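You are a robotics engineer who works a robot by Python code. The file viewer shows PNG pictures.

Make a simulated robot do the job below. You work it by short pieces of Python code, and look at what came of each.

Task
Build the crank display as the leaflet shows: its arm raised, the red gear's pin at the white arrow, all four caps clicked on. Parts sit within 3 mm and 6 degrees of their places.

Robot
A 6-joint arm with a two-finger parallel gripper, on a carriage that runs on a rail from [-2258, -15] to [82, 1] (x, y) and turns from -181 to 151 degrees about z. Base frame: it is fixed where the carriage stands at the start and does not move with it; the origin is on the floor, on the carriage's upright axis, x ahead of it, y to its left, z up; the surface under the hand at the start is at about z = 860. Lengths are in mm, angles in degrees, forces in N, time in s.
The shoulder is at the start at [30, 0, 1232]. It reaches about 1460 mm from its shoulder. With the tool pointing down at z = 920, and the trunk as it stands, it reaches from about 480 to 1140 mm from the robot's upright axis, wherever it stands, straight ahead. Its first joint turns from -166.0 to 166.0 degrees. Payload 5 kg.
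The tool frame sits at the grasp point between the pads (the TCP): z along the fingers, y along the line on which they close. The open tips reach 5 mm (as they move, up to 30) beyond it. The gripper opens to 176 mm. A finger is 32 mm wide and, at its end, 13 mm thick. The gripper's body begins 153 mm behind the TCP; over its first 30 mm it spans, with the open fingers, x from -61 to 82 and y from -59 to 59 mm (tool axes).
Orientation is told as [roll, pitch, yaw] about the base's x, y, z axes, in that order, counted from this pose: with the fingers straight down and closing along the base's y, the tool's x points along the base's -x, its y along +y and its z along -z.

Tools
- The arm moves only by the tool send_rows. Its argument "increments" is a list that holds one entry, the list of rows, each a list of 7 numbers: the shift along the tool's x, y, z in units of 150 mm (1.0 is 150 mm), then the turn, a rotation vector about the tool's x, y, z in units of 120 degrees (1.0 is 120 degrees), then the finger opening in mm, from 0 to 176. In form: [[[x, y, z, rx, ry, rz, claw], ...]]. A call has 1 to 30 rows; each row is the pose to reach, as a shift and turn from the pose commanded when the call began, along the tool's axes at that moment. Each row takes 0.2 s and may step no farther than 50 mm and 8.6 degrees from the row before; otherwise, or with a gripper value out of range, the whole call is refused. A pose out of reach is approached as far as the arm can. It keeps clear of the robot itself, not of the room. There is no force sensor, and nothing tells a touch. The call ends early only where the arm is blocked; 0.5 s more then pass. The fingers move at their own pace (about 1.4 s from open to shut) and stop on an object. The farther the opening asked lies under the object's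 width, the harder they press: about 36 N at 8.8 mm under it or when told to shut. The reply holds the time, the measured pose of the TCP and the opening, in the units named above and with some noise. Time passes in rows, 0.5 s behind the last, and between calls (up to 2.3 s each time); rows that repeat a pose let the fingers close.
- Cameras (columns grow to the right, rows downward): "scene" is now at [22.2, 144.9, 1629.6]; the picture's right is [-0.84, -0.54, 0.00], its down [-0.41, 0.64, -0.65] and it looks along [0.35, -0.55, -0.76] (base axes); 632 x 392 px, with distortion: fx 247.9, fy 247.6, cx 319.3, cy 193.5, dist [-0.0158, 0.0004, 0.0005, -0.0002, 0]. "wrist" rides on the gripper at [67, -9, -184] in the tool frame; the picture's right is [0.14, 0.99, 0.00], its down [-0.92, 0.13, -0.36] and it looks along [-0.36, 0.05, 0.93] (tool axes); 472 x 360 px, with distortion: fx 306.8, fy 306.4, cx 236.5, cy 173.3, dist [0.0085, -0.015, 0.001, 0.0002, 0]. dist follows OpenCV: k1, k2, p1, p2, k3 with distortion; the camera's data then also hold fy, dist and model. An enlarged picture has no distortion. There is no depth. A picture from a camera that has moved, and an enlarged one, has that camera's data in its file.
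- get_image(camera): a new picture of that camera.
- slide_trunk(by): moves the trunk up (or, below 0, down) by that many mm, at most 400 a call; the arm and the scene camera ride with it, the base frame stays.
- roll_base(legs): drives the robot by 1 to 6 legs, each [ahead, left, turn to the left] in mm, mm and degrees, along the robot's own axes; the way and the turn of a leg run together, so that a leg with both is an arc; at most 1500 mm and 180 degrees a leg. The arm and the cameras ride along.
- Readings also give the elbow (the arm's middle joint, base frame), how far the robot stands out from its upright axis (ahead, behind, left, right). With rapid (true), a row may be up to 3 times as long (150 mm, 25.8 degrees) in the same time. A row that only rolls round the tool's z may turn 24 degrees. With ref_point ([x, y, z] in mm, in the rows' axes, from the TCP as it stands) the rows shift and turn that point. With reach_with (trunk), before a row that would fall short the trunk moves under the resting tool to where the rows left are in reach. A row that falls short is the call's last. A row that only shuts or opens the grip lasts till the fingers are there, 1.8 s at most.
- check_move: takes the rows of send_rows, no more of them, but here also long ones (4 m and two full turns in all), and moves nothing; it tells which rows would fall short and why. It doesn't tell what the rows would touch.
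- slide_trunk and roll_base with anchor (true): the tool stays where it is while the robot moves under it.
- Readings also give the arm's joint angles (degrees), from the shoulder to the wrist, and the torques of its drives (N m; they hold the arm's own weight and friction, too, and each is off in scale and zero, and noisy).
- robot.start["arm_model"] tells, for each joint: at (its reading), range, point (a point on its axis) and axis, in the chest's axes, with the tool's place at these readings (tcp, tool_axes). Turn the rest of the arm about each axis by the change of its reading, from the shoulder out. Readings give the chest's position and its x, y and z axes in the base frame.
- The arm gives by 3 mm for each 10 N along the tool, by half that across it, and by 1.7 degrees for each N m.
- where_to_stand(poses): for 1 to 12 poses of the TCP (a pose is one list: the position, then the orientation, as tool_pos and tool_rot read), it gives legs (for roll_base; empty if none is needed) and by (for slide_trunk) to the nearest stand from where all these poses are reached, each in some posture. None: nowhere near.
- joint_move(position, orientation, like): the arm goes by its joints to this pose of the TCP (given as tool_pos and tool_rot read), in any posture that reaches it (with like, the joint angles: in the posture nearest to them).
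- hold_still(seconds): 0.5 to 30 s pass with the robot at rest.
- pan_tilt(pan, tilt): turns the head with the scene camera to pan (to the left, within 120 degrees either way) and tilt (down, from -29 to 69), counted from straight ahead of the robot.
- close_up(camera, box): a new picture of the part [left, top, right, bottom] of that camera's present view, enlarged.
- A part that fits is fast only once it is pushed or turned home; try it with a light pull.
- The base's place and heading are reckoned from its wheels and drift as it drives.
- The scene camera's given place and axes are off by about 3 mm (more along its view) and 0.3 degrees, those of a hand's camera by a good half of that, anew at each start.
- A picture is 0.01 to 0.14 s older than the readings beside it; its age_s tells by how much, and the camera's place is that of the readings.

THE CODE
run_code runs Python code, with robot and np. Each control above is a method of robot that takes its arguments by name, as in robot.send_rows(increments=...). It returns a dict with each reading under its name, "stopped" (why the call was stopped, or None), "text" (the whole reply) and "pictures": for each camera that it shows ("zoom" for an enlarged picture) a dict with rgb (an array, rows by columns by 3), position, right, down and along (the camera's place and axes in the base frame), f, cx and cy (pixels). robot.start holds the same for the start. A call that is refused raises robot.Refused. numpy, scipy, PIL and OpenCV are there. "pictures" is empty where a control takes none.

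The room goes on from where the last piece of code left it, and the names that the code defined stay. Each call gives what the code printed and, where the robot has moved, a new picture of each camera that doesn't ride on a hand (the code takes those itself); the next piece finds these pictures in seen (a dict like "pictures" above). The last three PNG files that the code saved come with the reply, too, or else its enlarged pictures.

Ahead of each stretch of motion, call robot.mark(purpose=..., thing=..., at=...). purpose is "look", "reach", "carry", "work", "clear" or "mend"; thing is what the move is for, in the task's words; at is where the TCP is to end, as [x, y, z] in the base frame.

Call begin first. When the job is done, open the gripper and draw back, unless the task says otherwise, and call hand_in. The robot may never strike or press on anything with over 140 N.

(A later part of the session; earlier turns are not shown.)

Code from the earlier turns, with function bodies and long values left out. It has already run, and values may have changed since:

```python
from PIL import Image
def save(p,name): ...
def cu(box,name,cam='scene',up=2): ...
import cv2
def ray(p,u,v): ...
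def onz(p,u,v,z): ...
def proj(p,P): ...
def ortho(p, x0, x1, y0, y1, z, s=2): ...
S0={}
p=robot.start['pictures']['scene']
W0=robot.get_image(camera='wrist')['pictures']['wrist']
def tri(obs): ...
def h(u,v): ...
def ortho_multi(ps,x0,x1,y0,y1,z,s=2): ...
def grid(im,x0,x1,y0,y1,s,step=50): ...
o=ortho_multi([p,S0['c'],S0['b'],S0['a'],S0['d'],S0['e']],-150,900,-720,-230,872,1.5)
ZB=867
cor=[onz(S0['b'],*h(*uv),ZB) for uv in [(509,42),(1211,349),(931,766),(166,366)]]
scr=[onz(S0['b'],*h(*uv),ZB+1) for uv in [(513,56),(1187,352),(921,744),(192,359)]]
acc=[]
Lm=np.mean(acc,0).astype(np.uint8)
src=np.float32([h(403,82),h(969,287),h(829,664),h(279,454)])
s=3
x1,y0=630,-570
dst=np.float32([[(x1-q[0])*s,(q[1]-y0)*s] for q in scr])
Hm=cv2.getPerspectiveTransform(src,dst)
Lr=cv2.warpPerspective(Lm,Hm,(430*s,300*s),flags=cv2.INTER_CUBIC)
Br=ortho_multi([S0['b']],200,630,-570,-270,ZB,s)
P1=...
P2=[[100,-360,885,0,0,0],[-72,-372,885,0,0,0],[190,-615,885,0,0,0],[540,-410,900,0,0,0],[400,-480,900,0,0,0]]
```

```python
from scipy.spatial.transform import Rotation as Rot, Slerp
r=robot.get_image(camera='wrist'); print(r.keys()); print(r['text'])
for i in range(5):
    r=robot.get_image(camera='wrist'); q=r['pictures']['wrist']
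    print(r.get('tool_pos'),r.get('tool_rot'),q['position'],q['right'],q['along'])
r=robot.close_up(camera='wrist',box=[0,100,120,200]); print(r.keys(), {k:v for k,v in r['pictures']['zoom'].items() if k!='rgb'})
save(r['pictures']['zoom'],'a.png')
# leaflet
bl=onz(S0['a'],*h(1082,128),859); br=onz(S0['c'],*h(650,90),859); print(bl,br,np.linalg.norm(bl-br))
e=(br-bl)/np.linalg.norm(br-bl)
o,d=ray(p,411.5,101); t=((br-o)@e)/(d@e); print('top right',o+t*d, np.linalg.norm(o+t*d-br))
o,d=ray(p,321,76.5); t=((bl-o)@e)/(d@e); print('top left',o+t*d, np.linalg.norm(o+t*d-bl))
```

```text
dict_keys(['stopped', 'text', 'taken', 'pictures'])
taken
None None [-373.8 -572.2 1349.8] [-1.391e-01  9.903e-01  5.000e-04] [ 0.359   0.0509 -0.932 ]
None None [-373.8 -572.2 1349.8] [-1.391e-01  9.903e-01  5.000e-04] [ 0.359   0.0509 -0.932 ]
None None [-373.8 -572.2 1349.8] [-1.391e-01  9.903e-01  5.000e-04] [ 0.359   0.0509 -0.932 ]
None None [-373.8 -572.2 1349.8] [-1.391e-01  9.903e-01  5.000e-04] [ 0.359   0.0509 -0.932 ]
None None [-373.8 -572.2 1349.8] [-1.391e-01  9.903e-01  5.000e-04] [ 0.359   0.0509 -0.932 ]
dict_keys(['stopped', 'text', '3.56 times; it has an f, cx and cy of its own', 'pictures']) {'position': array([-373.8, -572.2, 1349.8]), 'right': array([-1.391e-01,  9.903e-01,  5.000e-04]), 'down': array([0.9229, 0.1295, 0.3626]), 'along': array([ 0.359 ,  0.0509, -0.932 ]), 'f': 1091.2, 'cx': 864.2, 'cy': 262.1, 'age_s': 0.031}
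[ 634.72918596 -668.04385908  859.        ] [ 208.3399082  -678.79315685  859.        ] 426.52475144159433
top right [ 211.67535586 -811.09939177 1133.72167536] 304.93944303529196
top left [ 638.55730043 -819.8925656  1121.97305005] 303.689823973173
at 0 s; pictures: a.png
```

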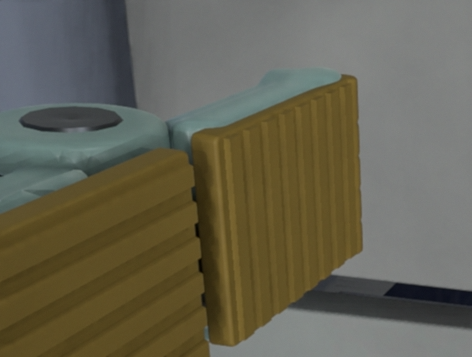

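```python
R0=np.diag([-1.,1,-1])
def Rof(rpy): return Rot.from_euler('xyz',rpy,degrees=True).as_matrix()@R0
def rpyof(R): return Rot.from_matrix(R@R0.T).as_euler('xyz',degrees=True)
def Ryaw(y): return Rof([0,0,y])
ST={}
LOG=[]
def upd(r):
    ST['r']=r; ST['p']=np.array(r['tool_pos'],float); ST['R']=Rof(r['tool_rot']); ST['o']=r['opening']
    LOG.append({k:v for k,v in r.items() if k not in('pictures','text')})
    return r
def show(r=None):
    r=r or ST['r']
    print('t',r['clock'],'pos',r['tool_pos'],'rot',r['tool_rot'],'open',r['opening'],'stopped',r['stopped']); print('   q',r['joint angles'],'tau',r['joint torques'])
upd(robot.start); ST['g']=176.
def totool(pic):
    q=dict(pic); R=ST['R']
    q['position']=R.T@(np.array(pic['position'])-ST['p'])
    for k in('right','down','along'): q[k]=R.T@np.array(pic[k])
    return q
zt=totool(r['pictures']['zoom']); print({k:zt[k] for k in('position','right','down','along')})
def onplane(p,u,v,ax,val):
    o,d=ray(p,u,v); return o+d*(val-o[ax])/d[ax]
for uv in [(357,76),(362,250),(215,130),(220,345)]: print(onplane(zt,*uv,1,-88).round(1))
robot.mark(purpose='reach',thing='coffee machine',at=[279,-590,890])
r=upd(robot.roll_base(legs=[[-110,0,0]])); print(r['text']); print(r['pictures'].keys())
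```

```text
{'position': array([  67.3       ,  -11.11972771, -183.18087142]), 'right': array([ 0.1391    ,  0.99029762, -0.0022284 ]), 'down': array([-0.9229    ,  0.12886695, -0.36282547]), 'along': array([-0.359     ,  0.05252657,  0.93190974])}
[ 19.7 -88.   -5.2]
[-11.1 -88.   -5.2]
[ 21.4 -88.  -47.1]
[ -7.9 -88.  -49.9]
clock: 1.5
tool_pos: [-416.0, -561.6, 1166.3]
tool_rot: [-0.1, 0.0, -0.3]
opening: 175.9
joint angles: [121.0, 23.3, 0.0, 113.2, 0.0, 43.5, -121.0]
joint torques: [0.07, -48.72, 1.05, -18.39, -0.04, -0.31, -0.38]
elbow: [-233.9, -254.2, 1812.4]
trunk travel left (down, up): [-199.0, 151.0]
robot x, y, heading: [-104.8, -3.1, -0.2]
stands out: [421.0, 2381.0, 323.0, 681.0]
chest position: [-107.4, -1.2, 1231.2]
chest axes: [[1.0, -0.0033, -0.0001], [0.0033, 1.0, -0.0001], [0.0001, 0.0001, 1.0]]
head pan, tilt: [-57.0, 49.3]
dict_keys([])
at 2 s; pictures: scene
```

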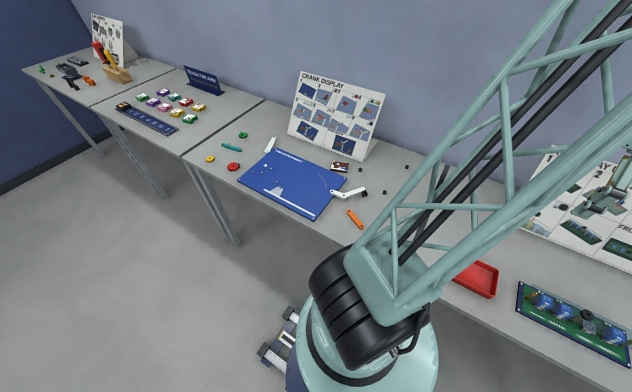

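```python
W1=robot.get_image(camera='wrist')['pictures']['wrist']
print({k:v for k,v in W1.items() if k!='rgb'})
zt=totool(W1); print({k:zt[k].round(4) for k in('position','right','down','along')})
ZL=cu([30,110,110,205],'a.png',cam='wrist',up=3); ZR=cu([355,148,435,243],'b.png',cam='wrist',up=3)
print({k:v for k,v in ZL.items() if k!='rgb'},ZL['rgb'].shape)
S1={}
S1['r']=cu([320,150,425,240],'c.png')
print({k:v for k,v in S1['r'].items() if k!='rgb'})
```

```text
{'position': array([-483.3, -570. , 1351.1]), 'right': array([-0.1345,  0.9909,  0.0014]), 'down': array([0.9228, 0.1247, 0.3646]), 'along': array([ 0.361 ,  0.0504, -0.9311]), 'f': 306.8, 'cx': 236.5, 'cy': 173.3, 'fy': 306.4, 'dist': array([ 0.0085, -0.015 ,  0.001 ,  0.0002,  0.    ]), 'model': 'radial', 'age_s': 0.04}
{'position': array([  67.2551,   -9.0748, -184.7844]), 'right': array([ 0.1397,  0.9902, -0.0031]), 'down': array([-0.9221,  0.1289, -0.3648]), 'along': array([-0.3607,  0.0539,  0.931 ])}
{'position': array([-483.3, -570. , 1351.1]), 'right': array([-0.1345,  0.9909,  0.0014]), 'down': array([0.9228, 0.1247, 0.3646]), 'along': array([ 0.361 ,  0.0504, -0.9311]), 'f': 1151.5, 'cx': 860.6, 'cy': 238.4, 'age_s': 0.04} (357, 472, 3)
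{'position': array([ -85. ,  144.1, 1629.6]), 'right': array([-8.408e-01, -5.414e-01,  1.000e-04]), 'down': array([-0.4105,  0.6374, -0.6521]), 'along': array([ 0.353 , -0.5484, -0.7581]), 'f': 1067.3, 'cx': 85.9, 'cy': 188.4, 'age_s': 0.041}
at 2 s; pictures: a.png, b.png, c.png
```

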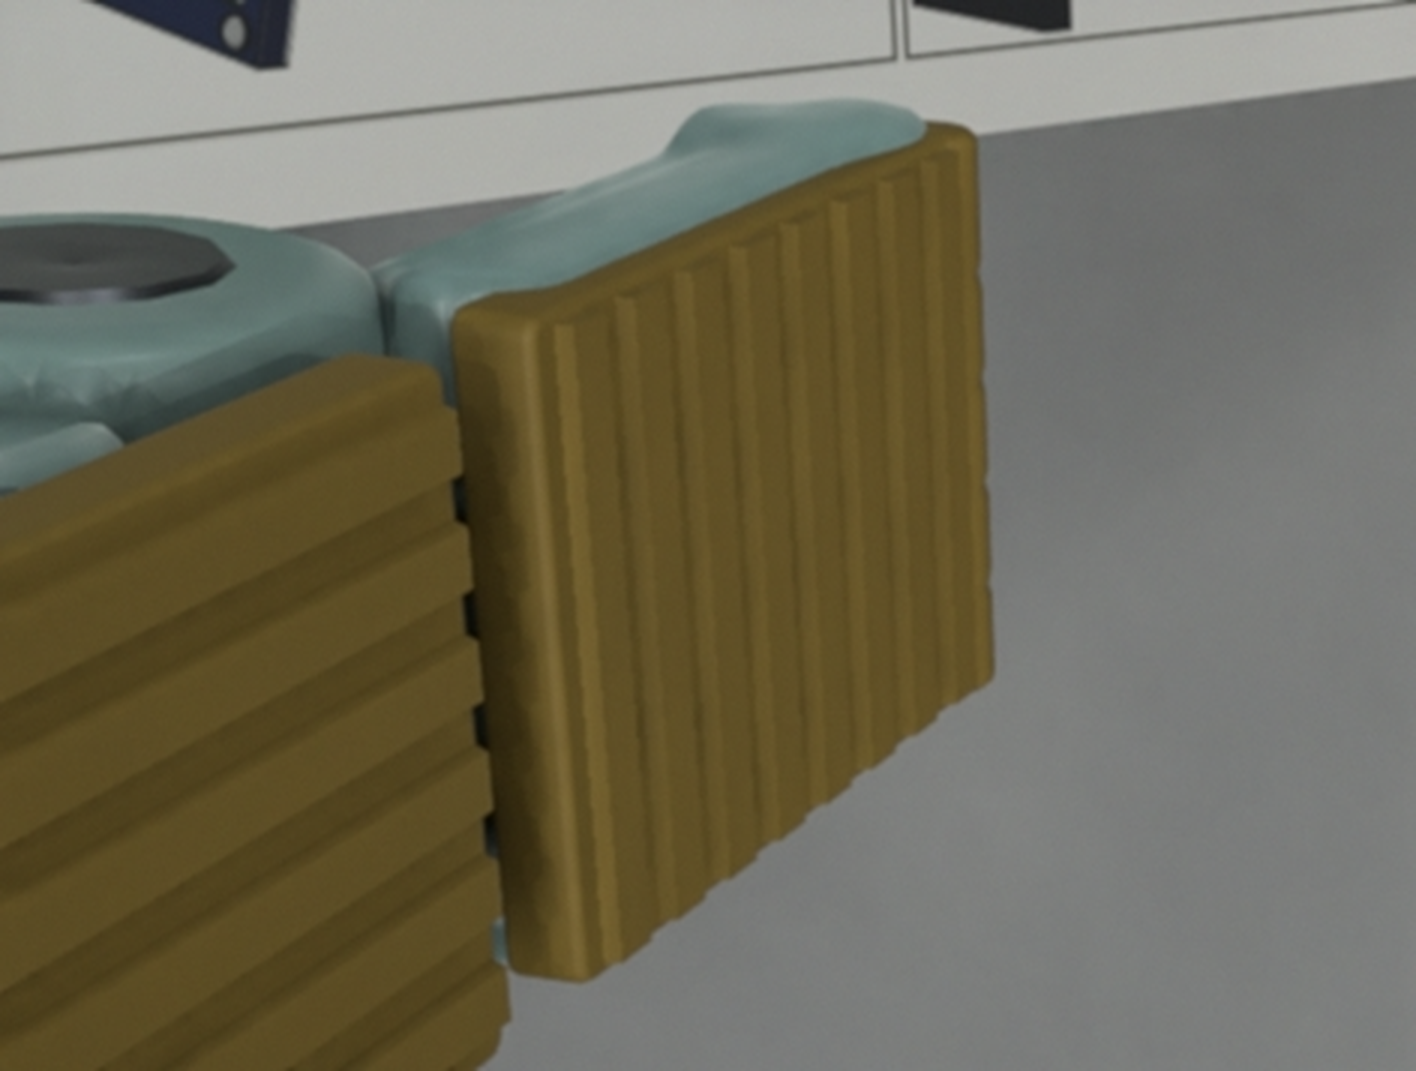

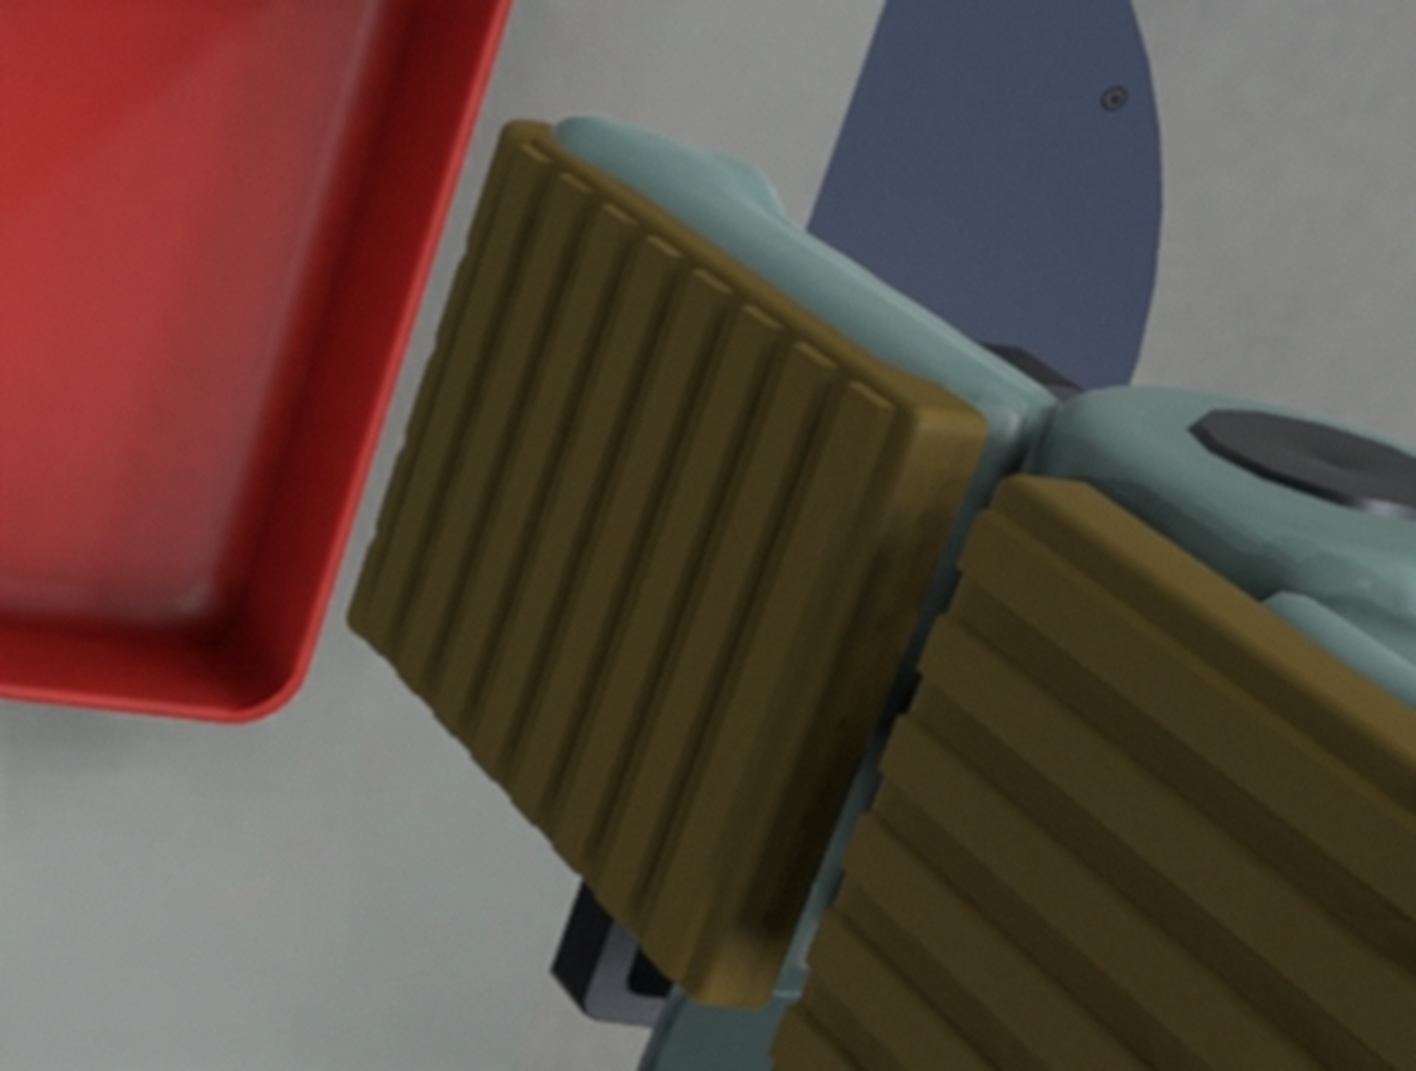

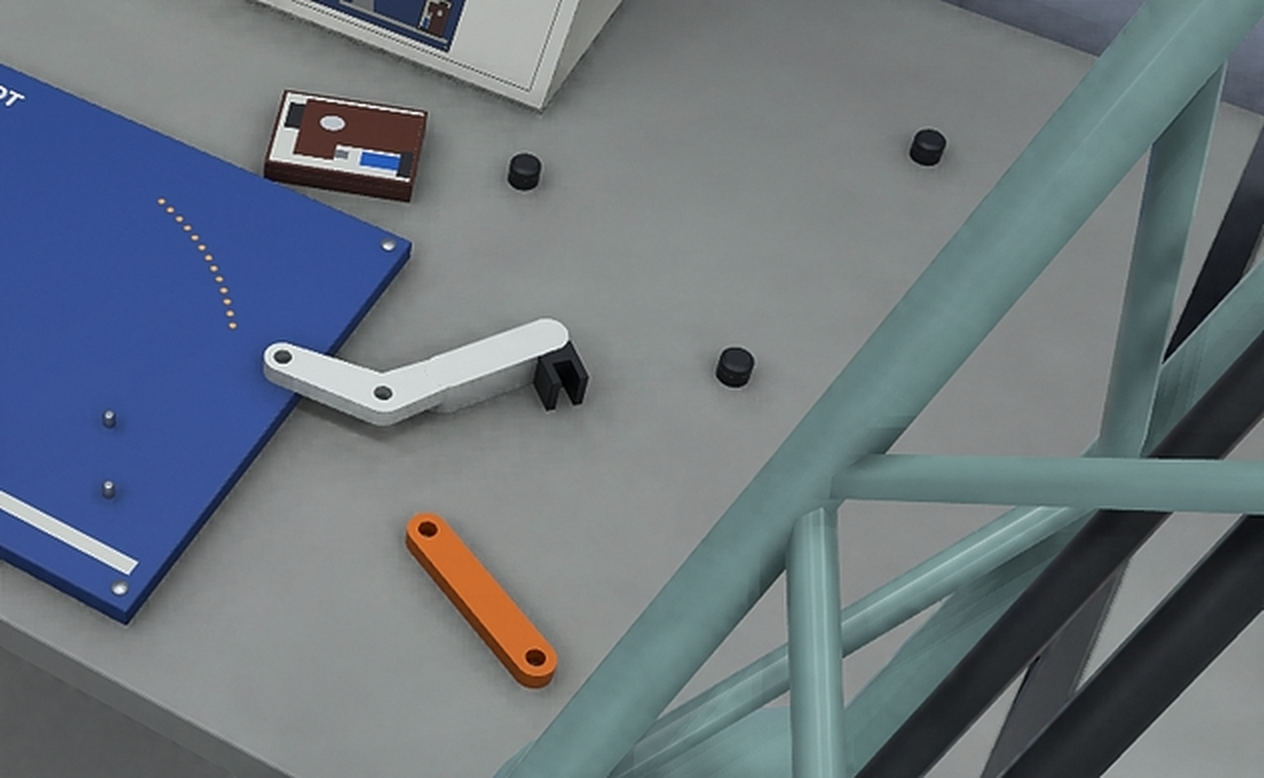

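```python
from scipy.optimize import least_squares
def hs(u,v,k): return (u+0.5)/k-0.5,(v+0.5)/k-0.5
zt0=totool(W1)
MR=np.array([[0.1394,0.9902,-0.0026],[-0.9225,0.1289,-0.3638],[-0.3599,0.0532,0.9314]]).T
MR=Rot.from_matrix(MR).as_matrix(); MT=np.array([67.,-9,-184])
def intool(pic,MR=None,MT=None):
    MR=globals()['MR'] if MR is None else MR; MT=globals()['MT'] if MT is None else MT
    q=dict(pic); q['position']=MT; q['right'],q['down'],q['along']=MR.T; return q
for Z,uvs,y in [(ZL,[(976,133),(995,679),(535,325),(585,982)],-88),(ZR,[(505,125),(346,622),(908,412),(690,1000)],88)]:
    for uv in uvs: print(onplane(intool(Z),*hs(*uv,3),1,y).round(1))
mc=[onz(S1['r'],*h(*uv),877) for uv in [(284,90),(428,111),(414,181),(266,158)]]
print(np.round(mc,1),np.mean(mc,0)); print([np.linalg.norm(mc[i]-mc[(i+1)%4]).round(1) for i in range(4)])
d=mc[0]-mc[1]+mc[3]-mc[2]; print(np.degrees(np.arctan2(d[1],d[0])))
# height from the near vertical edge
b=onz(S1['r'],*h(410,201),859); o,dd=ray(S1['r'],*h(414,181)); t=((b-o)[:2]@dd[:2])/(dd[:2]@dd[:2]); print(b,o+t*dd)
```

```text
[ 17.5 -88.   -1. ]
[-14.1 -88.   -0.6]
[ 18.3 -88.  -43.7]
[-12.3 -88.  -43.7]
[17.9 88.  -0.1]
[-13.4  88.   -0.3]
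[ 18.5  88.  -41.9]
[-12.3  88.  -42.3]
[[ 324.  -599.7  877. ]
 [ 252.5 -626.3  877. ]
 [ 233.6 -576.4  877. ]
 [ 305.1 -550.3  877. ]] [ 278.80778568 -588.1825039   877.        ]
[np.float64(76.2), np.float64(53.4), np.float64(76.1), np.float64(52.9)]
20.226282592204523
[ 235.91524365 -579.55804518  859.        ] [ 235.16560091 -579.88955524  873.32549002]
at 2 s; pictures: none, as the robot has not moved
```

```python
CMD={'p':np.array([-416.0,-561.5,1166.4]),'R':Ryaw(-0.2),'yaw':-0.2,'g':176.}
def plan(wps,vmax=46,wmax=8.2,rnd=40,acc=16,vend=None):
    """wps: list of (pos,yaw,grip). Rounded polyline with eased speed; returns list of (pos,yaw,grip)."""
    pts=[np.r_[CMD['p'],CMD['yaw'],CMD['g']]]+[np.r_[np.array(w[0],float),w[1],w[2]] for w in wps]
    def dist(a,b): return max(np.linalg.norm((b-a)[:3]),abs(b[3]-a[3])*vmax/wmax,1e-6)
    dense=[pts[0]]
    for i in range(1,len(pts)-1):
        a,b,c=pts[i-1],pts[i],pts[i+1]
        f1=min(0.5,rnd/dist(a,b)); f2=min(0.5,rnd/dist(b,c))
        s=b+(a-b)*f1; e=b+(c-b)*f2
        for t in np.linspace(0,1,15): dense.append((1-t)**2*s+2*t*(1-t)*b+t*t*e)
    dense.append(pts[-1]); dense=np.array(dense)
    S=np.r_[0,np.cumsum([dist(dense[i],dense[i+1]) for i in range(len(dense)-1)])]
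    L=S[-1]; n=1
    while True:
        k=np.arange(n); v=np.minimum(vmax,np.minimum(acc*(k+1),acc*(n-k-0.3)))
        if v.sum()>=L: break
        n+=1
    s=np.cumsum(v)*L/v.sum()
    return [(np.array([np.interp(x,S,dense[:,j]) for j in range(3)]),np.interp(x,S,dense[:,3]),np.interp(x,S,dense[:,4])) for x in s]
TILT=np.eye(3)
def rows_of(poses):
    rows=[]
    for P,y,g in poses:
        R=Ryaw(y); d=CMD['R'].T@(P-CMD['p'])/150; w=Rot.from_matrix(CMD['R'].T@R).as_rotvec(degrees=True)/120
        rows.append([float(x) for x in np.r_[d,w,np.clip(g,0,176)]])
    return rows
def send(poses,verbose=True):
    assert len(poses)<=30,len(poses)
    r=upd(robot.send_rows(increments=[rows_of(poses)]))
    P,y,g=poses[-1]; CMD.update(p=np.array(P,float),R=Ryaw(y),yaw=y,g=g)
    LOG[-1]['cmd']=(CMD['p'].copy(),y,g)
    if verbose:
        show(r); print('   meas-cmd',(ST['p']-CMD['p']).round(2),Rot.from_matrix(ST['R']@CMD['R'].T).as_rotvec(degrees=True).round(2),'rows',len(poses))
    if r['stopped']: print('!!! STOPPED',r['text'])
    return r
def check(poses): print(robot.check_move(increments=[rows_of(poses)])['text'])
ps=plan([([279,-588,1000],-69.8,98)])
check(ps)
robot.mark(purpose='reach',thing='coffee machine',at=[279,-588,890])
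r=send(ps); print(r['text']); print(r['pictures'].keys())
VIEWS=[]
def view(name):
    w=robot.get_image(camera='wrist')['pictures']['wrist']
    V=dict(name=name,pic=w,cmd=CMD['p'].copy(),yaw=CMD['yaw'],p=ST['p'].copy(),R=ST['R'].copy(),o=ST['o'],z={})
    VIEWS.append(V); return V
V=view('m_hi'); Image.fromarray(V['pic']['rgb']).resize((1416,1080),Image.LANCZOS).save('a.png')
```

```text
every row is in reach
t 5.6 pos [276.5, -585.9, 1000.8] rot [-0.3, 0.3, -69.9] open 97.8 stopped None
   q [58.4, 36.6, 0.0, 115.0, -0.5, 28.7, 11.6] tau [0.0, -57.43, 0.47, -13.67, -0.13, 0.08, -0.25]
   meas-cmd [-2.5  2.1  0.8] [ 0.18  0.38 -0.1 ] rows 18
clock: 5.6
tool_pos: [276.5, -585.9, 1000.8]
tool_rot: [-0.3, 0.3, -69.9]
opening: 97.8
joint angles: [58.4, 36.6, 0.0, 115.0, -0.5, 28.7, 11.6]
joint torques: [0.0, -57.43, 0.47, -13.67, -0.13, 0.08, -0.25]
elbow: [141.6, -360.8, 1724.5]
joints allow a turn about the tool's z of: [160.0, -180.0]
trunk travel left (down, up): [-199.0, 151.0]
robot x, y, heading: [-106.0, -0.5, -0.1]
stands out: [465.0, 2381.0, 323.0, 657.0]
chest position: [-108.4, -0.7, 1230.3]
chest axes: [[1.0, -0.0034, 0.0001], [0.0034, 1.0, -0.0001], [-0.0001, 0.0001, 1.0]]
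head pan, tilt: [-57.0, 49.3]
dict_keys([])
at 6 s; pictures: scene, a.png
```

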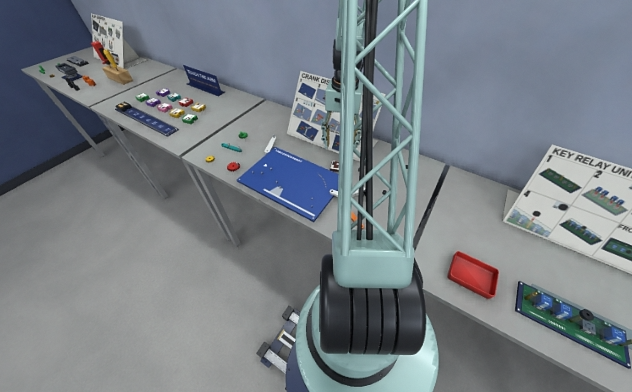

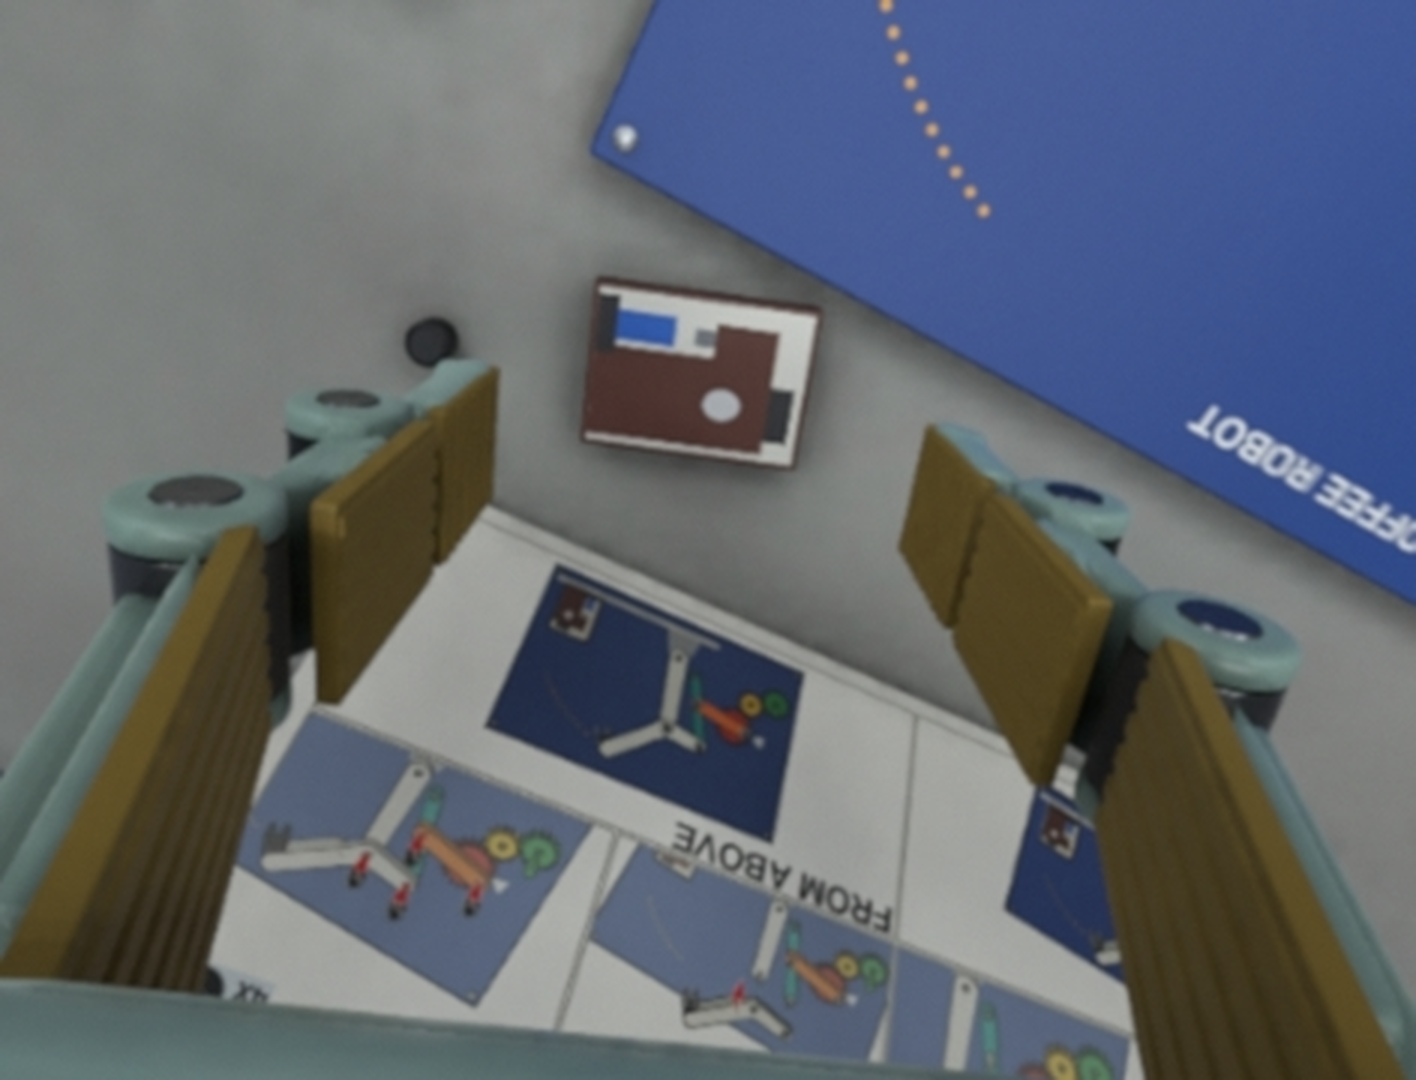

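```python
import time
def mosaic(cam='wrist',box=None,k=6):
    Wd,Hh=(472,360) if cam=='wrist' else (632,392)
    box=box or [0,0,Wd,Hh]
    tw,th=Wd/k,Hh/k
    nx=max(1,int(np.ceil((box[2]-box[0]-tw)/(tw-5)))+1); ny=max(1,int(np.ceil((box[3]-box[1]-th)/(th-5)))+1)
    tiles=[]
    for y in np.linspace(box[1],max(box[1],box[3]-th),ny):
        for x in np.linspace(box[0],max(box[0],box[2]-tw),nx):
            x=min(x,Wd-tw); y=min(y,Hh-th)
            tiles.append(robot.close_up(camera=cam,box=[float(x),float(y),float(x+tw),float(y+th)])['pictures']['zoom'])
    F=float(np.median([t['f'] for t in tiles]))
    lo=np.min([[-t['cx']/t['f'],-t['cy']/t['f']] for t in tiles],0); hi=np.max([[(t['rgb'].shape[1]-1-t['cx'])/t['f'],(t['rgb'].shape[0]-1-t['cy'])/t['f']] for t in tiles],0)
    cx,cy=-lo*F; Wm,Hm_=((hi-lo)*F).astype(int)+1
    acc=np.zeros((Hm_,Wm,3),np.float32); ws=np.zeros((Hm_,Wm),np.float32)
    for t in tiles:
        s=F/t['f']; M=np.array([[s,0,cx-s*t['cx']],[0,s,cy-s*t['cy']]])
        hh,ww=t['rgb'].shape[:2]
        wt=np.minimum.outer(np.minimum(np.arange(hh),np.arange(hh)[::-1]),np.minimum(np.arange(ww),np.arange(ww)[::-1])).clip(0,30).astype(np.float32)
        wt=(np.maximum(wt-2,0)+1e-3)
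        w=cv2.warpAffine(wt,M,(Wm,Hm_)); acc+=cv2.warpAffine(t['rgb'].astype(np.float32),M,(Wm,Hm_),flags=cv2.INTER_CUBIC,borderMode=cv2.BORDER_REPLICATE)*w[...,None]; ws+=w
    q={k_:tiles[0][k_] for k_ in('position','right','down','along')}
    q.update(f=F,cx=cx,cy=cy,rgb=(acc/np.maximum(ws,1e-6)[...,None]).clip(0,255).astype(np.uint8)); return q
t0=time.time(); V['M']=mosaic(box=[90,0,472,335]); print(time.time()-t0,V['M']['rgb'].shape,V['M']['f'],V['M']['cx'],V['M']['cy'])
def crop(q,x0,y0,x1,y1,name,k=1,ticks=100):
    x0,y0=max(0,int(x0)),max(0,int(y0))
    im=q['rgb'][y0:int(y1),x0:int(x1)].copy()
    if k!=1: im=cv2.resize(im,None,fx=k,fy=k,interpolation=cv2.INTER_CUBIC if k>1 else cv2.INTER_AREA)
    for x in range((x0//ticks+1)*ticks,int(x1),ticks):
        u=int((x-x0+0.5)*k); cv2.line(im,(u,0),(u,8),(255,255,0),1); cv2.putText(im,str(x),(u+2,18),0,0.4,(255,255,0),1)
    for y in range((y0//ticks+1)*ticks,int(y1),ticks):
        v=int((y-y0+0.5)*k); cv2.line(im,(0,v),(8,v),(255,255,0),1); cv2.putText(im,str(y),(10,v+4),0,0.4,(255,255,0),1)
    Image.fromarray(im).save(name)
crop(V['M'],350,1050,1150,1750,'a.png',1.5)
crop(V['M'],200,200,1500,1200,'b.png',1)
print({k:totool(V['M'])[k].round(4) for k in('position','right','down','along')})
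```

```text
34.94235181808472 (2002, 2285, 3) 1823.8 874.792468019409 1039.2392273236283
{'position': array([  65.3631,   -9.3385, -183.4139]), 'right': array([1.399e-01, 9.902e-01, 1.000e-04]), 'down': array([-0.923 ,  0.1304, -0.3621]), 'along': array([-0.3585,  0.0505,  0.9322])}
at 6 s; pictures: a.png, b.png
```

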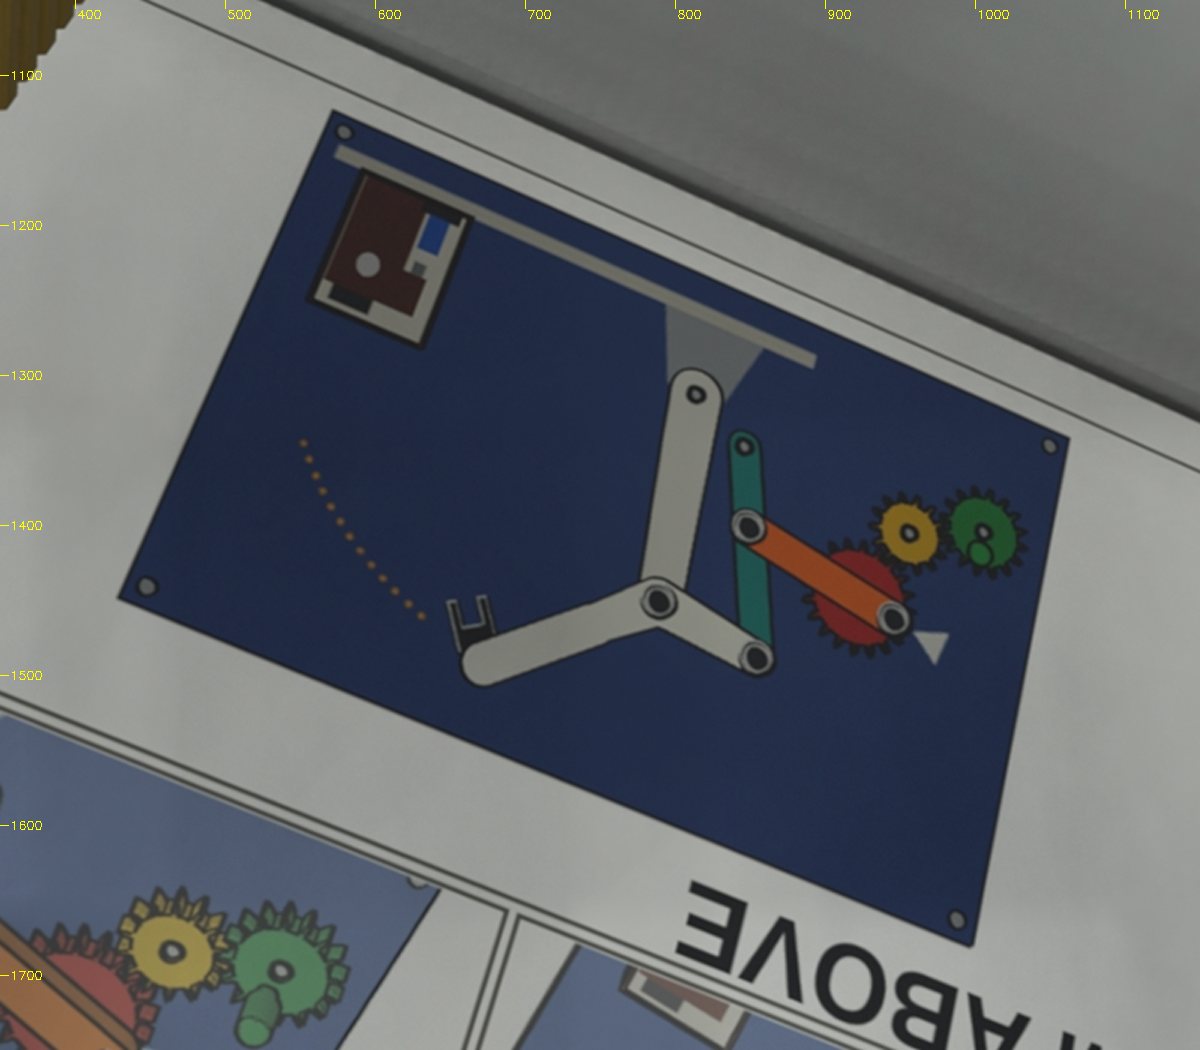

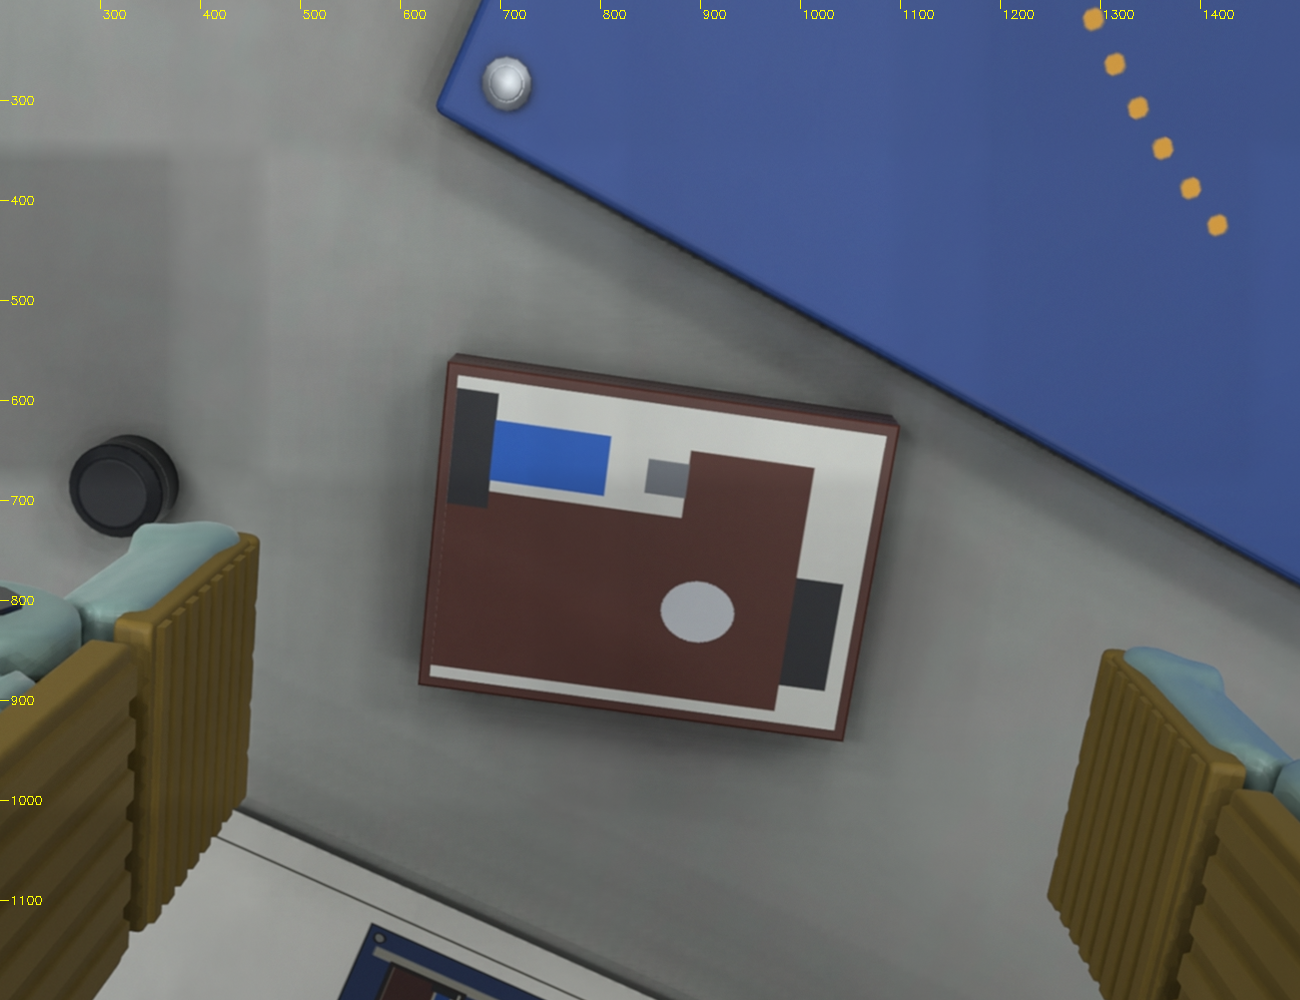

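```python
from scipy.ndimage import map_coordinates, gaussian_filter, gaussian_filter1d
def fingers(q,uvs,y):
    for uv,yy in zip(uvs,[-y,-y,y,y]): print(onplane(intool(q),*uv,1,yy).round(1),end=' ')
    print()
for y in (49,50,51): fingers(V['M'],[(459,738),(447,1000),(1304,852),(1247,1098)],y)
def campose(q,p,R):
    q=dict(q); q['position']=p+R@MT; q['right'],q['down'],q['along']=(R@MR).T; return q
def sample(img,uv):
    return np.stack([map_coordinates(img[...,c],[uv[...,1],uv[...,0]],order=1,mode='nearest',output=np.float32) for c in range(img.shape[2])],-1)
def find_edges(q,uv,n,rng,fn=None,sign=0,sig=1.0):
    t=np.arange(-rng-3,rng+3.01,0.5); tg=np.stack([-n[:,1],n[:,0]],-1)
    pr=np.mean([sample(q['rgb'],uv[:,None]+t[None,:,None]*n[:,None]+k*tg[:,None]) for k in(-1,0,1)],0)
    if fn is not None:
        g=gaussian_filter1d(fn(pr),2*sig,axis=1,order=1); g=g*sign if sign else np.abs(g)
    else: g=np.linalg.norm(gaussian_filter1d(pr,2*sig,axis=1,order=1),axis=-1)
    g[:,:6]=0; g[:,-6:]=0
    i=g.argmax(1).clip(1,len(t)-2); a=np.arange(len(uv)); y0,y1,y2=g[a,i-1],g[a,i],g[a,i+1]
    off=np.where(np.abs(y0-2*y1+y2)>1e-9,0.5*(y0-y2)/(y0-2*y1+y2-1e-12),0).clip(-1,1)
    return uv+(t[i]+0.5*off)[:,None]*n, y1*2
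def fitcurve(q,model,th,rngs=(10,5,3),fn=None,sign=0,thr=1.5,pr=None):
    """model(th)->(P,T) 3D points and tangents. Returns th, rms, pts, normals"""
    th=np.array(th,float)
    for rng in rngs:
        P,T=model(th); uv=proj(q,P); tg=proj(q,P+0.01*T)-uv; tg/=np.linalg.norm(tg,axis=1)[:,None]; n=np.stack([-tg[:,1],tg[:,0]],-1)
        e,s=find_edges(q,uv,n,rng,fn,sign); ok=(s>thr)&(uv[:,0]>5)&(uv[:,1]>5)&(uv[:,0]<q['rgb'].shape[1]-5)&(uv[:,1]<q['rgb'].shape[0]-5)
        def res(x):
            r=((proj(q,model(x)[0])-e)*n).sum(1)[ok]
            return r if pr is None else np.r_[r,pr(x)]
        sol=least_squares(res,th,loss='cauchy',f_scale=max(0.7,rng/5)); th=sol.x
    r=res(th)[:ok.sum()]; good=np.abs(r)<1.5
    return th,dict(rms=float(np.sqrt(np.mean(r[good]**2))),frac=good.sum()/len(uv),e=e[ok][good],n=n[ok][good],idx=np.where(ok)[0][good],uv=proj(q,model(th)[0]))
def rot2(a): a=np.radians(a); return np.array([[np.cos(a),-np.sin(a)],[np.sin(a),np.cos(a)]])
def poly(pts,z,step=1.0,trim=1.0,closed=True):
    P=[];T=[]; pts=np.array(pts,float)
    for i in range(len(pts) if closed else len(pts)-1):
        a,b=pts[i],pts[(i+1)%len(pts)]; L=np.linalg.norm(b-a); d=(b-a)/L
        for s in np.linspace(trim,L-trim,step if isinstance(step,int) else 20): P.append(np.r_[a+s*d,z]);T.append(np.r_[d,0])
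    return np.array(P),np.array(T)
def circ(x,y,z,r,a0=0,a1=360,n=72):
    a=np.radians(np.linspace(a0,a1,n,endpoint=False))
    return np.stack([x+r*np.cos(a),y+r*np.sin(a),np.full(n,z)],-1),np.stack([-np.sin(a),np.cos(a),0*a],-1)
def rectm(z): return lambda t: poly(np.array([[1,1],[-1,1],[-1,-1],[1,-1]])*[t[3]/2,t[4]/2]@rot2(t[2]).T+t[:2],z,30)
def draw(q,uvs,name,pad=40,k=2,col=(0,255,0)):
    U=np.concatenate([np.reshape(u,(-1,2)) for u in uvs]); x0,y0=np.maximum(U.min(0)-pad,0).astype(int); x1,y1=(U.max(0)+pad).astype(int)
    im=cv2.resize(q['rgb'][y0:y1,x0:x1],None,fx=k,fy=k,interpolation=cv2.INTER_CUBIC)
    for u in U: cv2.circle(im,(int(round(((u[0]-x0+0.5)*k-0.5)*16)),int(round(((u[1]-y0+0.5)*k-0.5)*16))),12,col,-1,cv2.LINE_AA,4)
    if name: Image.fromarray(im).save(name)
    return im
for q in (V['M'],campose(V['M'],V['p'],V['R'])):
    c=[onz(q,*uv,875) for uv in [(648,563),(1099,626),(1043,941),(619,884)]]; print(np.round(c,1),np.mean(c,0),[np.linalg.norm(c[i]-c[(i+1)%4]).round(2) for i in range(4)])
    d=c[1]-c[0]+c[2]-c[3]; print(np.degrees(np.arctan2(d[1],d[0])))
    print('screw',onz(q,707,283,868),'dot',onz(q,1417,425,867))
print(onz(S0['b'],*h(933,301),867))
```

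```text
[ 17.6 -49.   20.7] [-15.  -49.   22.7] [17.6 49.  21.7] [-13.8  49.   21.5] 
[ 16.4 -50.   25.8] [-17.  -50.   27.9] [16.8 50.  25.3] [-15.2  50.   25.1] 
[ 15.2 -51.   30.9] [-19.1 -51.   33. ] [15.9 51.  28.8] [-16.5  51.   28.6] 
[[ 228.2 -576.6  875. ]
 [ 299.1 -550.2  875. ]
 [ 318.5 -602.5  875. ]
 [ 247.5 -628.7  875. ]] [ 273.33459641 -589.48488051  875.        ] [np.float64(75.66), np.float64(55.74), np.float64(75.7), np.float64(55.54)]
20.310715218672538
screw [ 217.21952356 -533.71406563  868.        ] dot [ 330.02673852 -497.90268697  867.        ]
[[ 228.9 -575.1  875. ]
 [ 300.  -548.8  875. ]
 [ 319.5 -601.2  875. ]
 [ 248.2 -627.3  875. ]] [ 274.17223175 -588.10200403  875.        ] [np.float64(75.83), np.float64(55.91), np.float64(75.89), np.float64(55.66)]
20.24463651460351
screw [ 217.98302762 -532.1770267   868.        ] dot [ 331.0868549  -496.33116732  867.        ]
[ 337.04406278 -503.67021906  867.        ]
at 6 s; pictures: none, as the robot has not moved
```

```python
send(plan([([276.3,-590.3,925],-69.7,92)]))
V=view('m_lo'); V['M']=mosaic(box=[90,0,400,335])
crop(V['M'],0,0,3000,3000,'a.png',0.65)
print({k:totool(V['M'])[k].round(4) for k in('position','right','down','along')})
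```

```text
t 6.8 pos [276.2, -590.5, 927.2] rot [-0.1, 0.2, -69.7] open 92.5 stopped None
   q [58.8, 42.6, 0.0, 115.8, -0.1, 21.9, 10.9] tau [1.17, -61.71, 0.22, -12.52, 0.16, -0.29, -0.56]
   meas-cmd [-0.1 -0.2  2.2] [0.15 0.16 0.  ] rows 4
{'position': array([  66.5109,  -10.0693, -182.1516]), 'right': array([0.1369, 0.9905, 0.    ]), 'down': array([-0.9232,  0.1277, -0.3627]), 'along': array([-0.3593,  0.0496,  0.9319])}
at 7 s; pictures: scene, a.png
```

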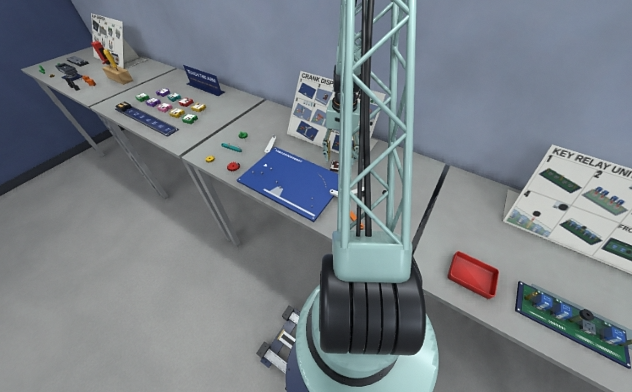

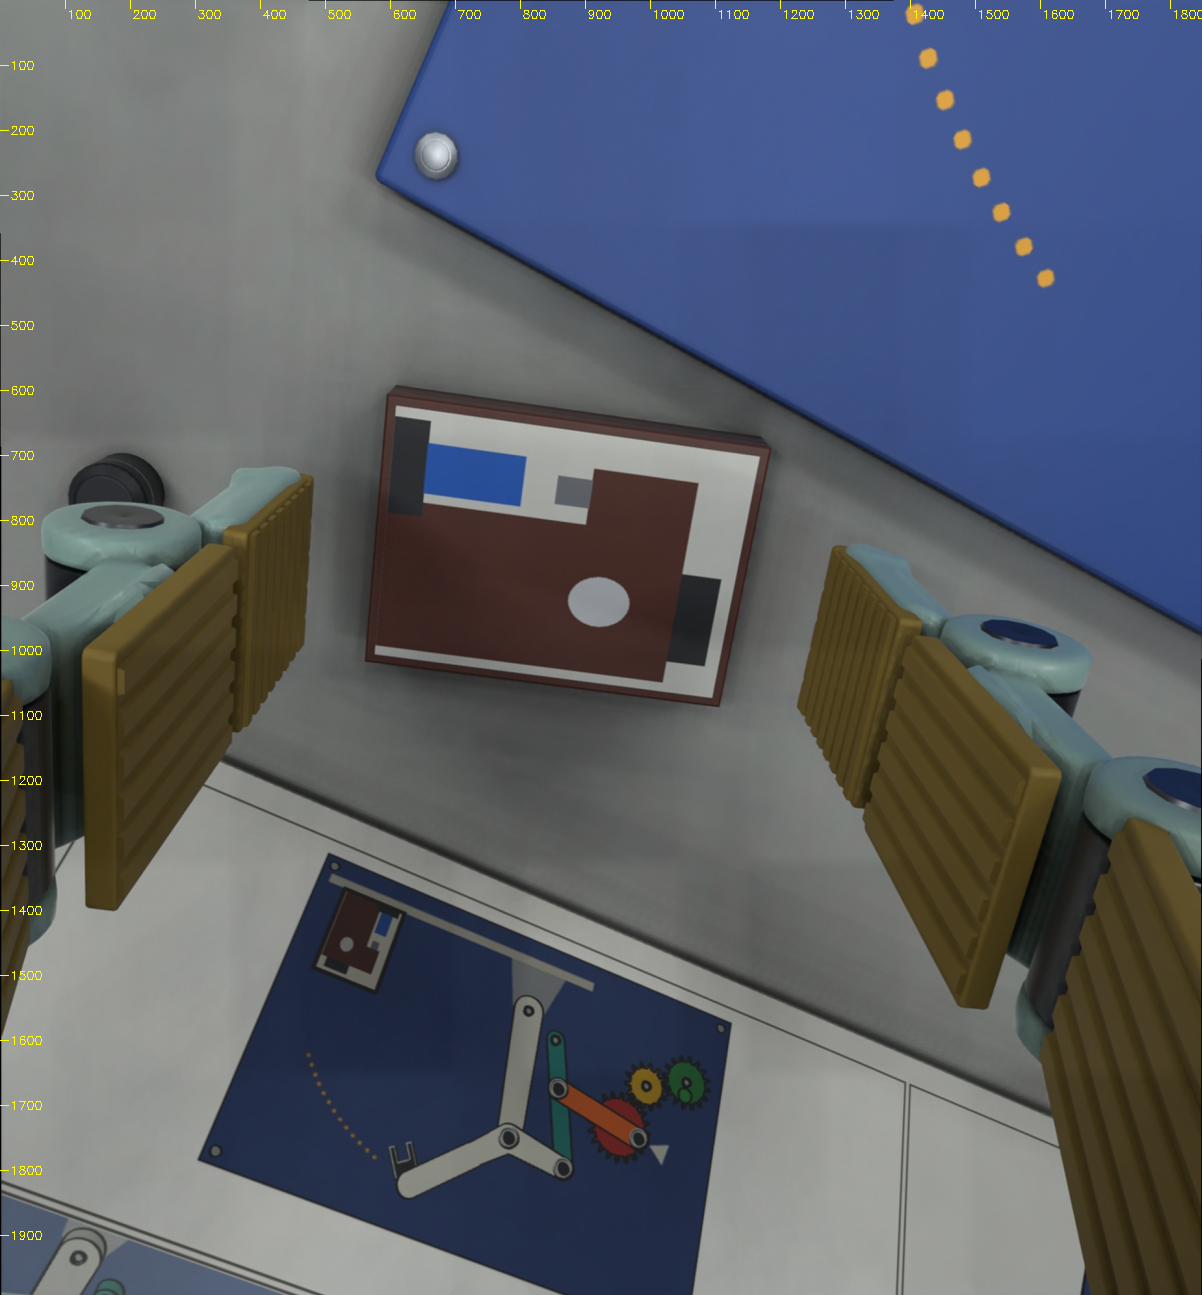

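```python
V0,V1=VIEWS[0],VIEWS[1]
def camc(V): return campose(V['M'],V['cmd'],Ryaw(V['yaw']))
def camm(V): return campose(V['M'],V['p'],V['R'])
lum=lambda p: p.mean(-1)
redn=lambda p: p[...,0]-p[...,1]
for Vv in (V0,V1):
    for nm,q in (('given',Vv['M']),('cmd',camc(Vv)),('meas',camm(Vv))):
        uvs=[(648,563),(1099,626),(1043,941),(619,884)] if Vv is V0 else np.array([(388,394),(770,448),(719,706),(366,661)])/0.65
        c=np.array([onz(q,*uv,875) for uv in uvs]); m=c.mean(0)
        th,inf=fitcurve(q,rectm(875),[m[0],m[1],20.2,76,56],rngs=(5,3,2))
        th2,inf2=fitcurve(q,rectm(875),[th[0],th[1],th[2],72,52],rngs=(4,3,2),fn=lum,sign=0,thr=10)
        print(Vv['name'],nm,th.round(2),round(inf['rms'],2),round(inf['frac'],2),'|',th2.round(2),round(inf2['rms'],2),round(inf2['frac'],2),q['position'].round(1))
draw(q,[inf['uv'],inf2['uv']],'a.png',k=2);
for y in (46.2,47.2): fingers(V1['M'],np.array([(313,479),(304,648),(833,547),(797,707)])/0.65,y)
```

```text
m_hi given [ 273.3  -589.65   20.24   76.07   55.72] 0.11 0.99 | [ 273.23 -589.51   20.22   72.1    52.1 ] 0.04 0.77 [ 246.5 -528.3 1184.6]
m_hi cmd [ 277.44 -590.61   20.25   76.06   55.78] 0.14 1.0 | [ 277.36 -590.46   20.23   72.09   52.16] 0.13 0.77 [ 247.4 -528.2 1184. ]
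m_hi meas [ 274.14 -588.27   20.19   76.25   55.86] 0.11 0.99 | [ 274.06 -588.12   20.17   72.27   52.24] 0.05 0.77 [ 246.3 -526.6 1185.2]
m_lo given [ 273.45 -590.76   20.24   76.22   55.84] 0.13 1.0 | [ 273.41 -590.64   20.25   72.29   52.23] 0.06 0.77 [ 244.2 -532.1 1109.6]
m_lo cmd [ 275.38 -589.67   20.34   76.14   55.84] 0.12 1.0 | [ 275.33 -589.55   20.34   72.21   52.23] 0.09 0.77 [ 244.6 -530.6 1109. ]
m_lo meas [ 275.4  -590.28   20.36   76.86   56.31] 0.1 1.0 | [ 275.36 -590.15   20.36   72.89   52.67] 0.04 0.77 [ 245.  -531.3 1111.4]
[ 17.8 -46.2  19.3] [-14.3 -46.2  21. ] [17.9 46.2 21.4] [-13.3  46.2  21. ] 
[ 16.5 -47.2  24.8] [-16.5 -47.2  26.5] [17.  47.2 25.2] [-14.8  47.2  24.7]
at 7 s; pictures: a.png
```

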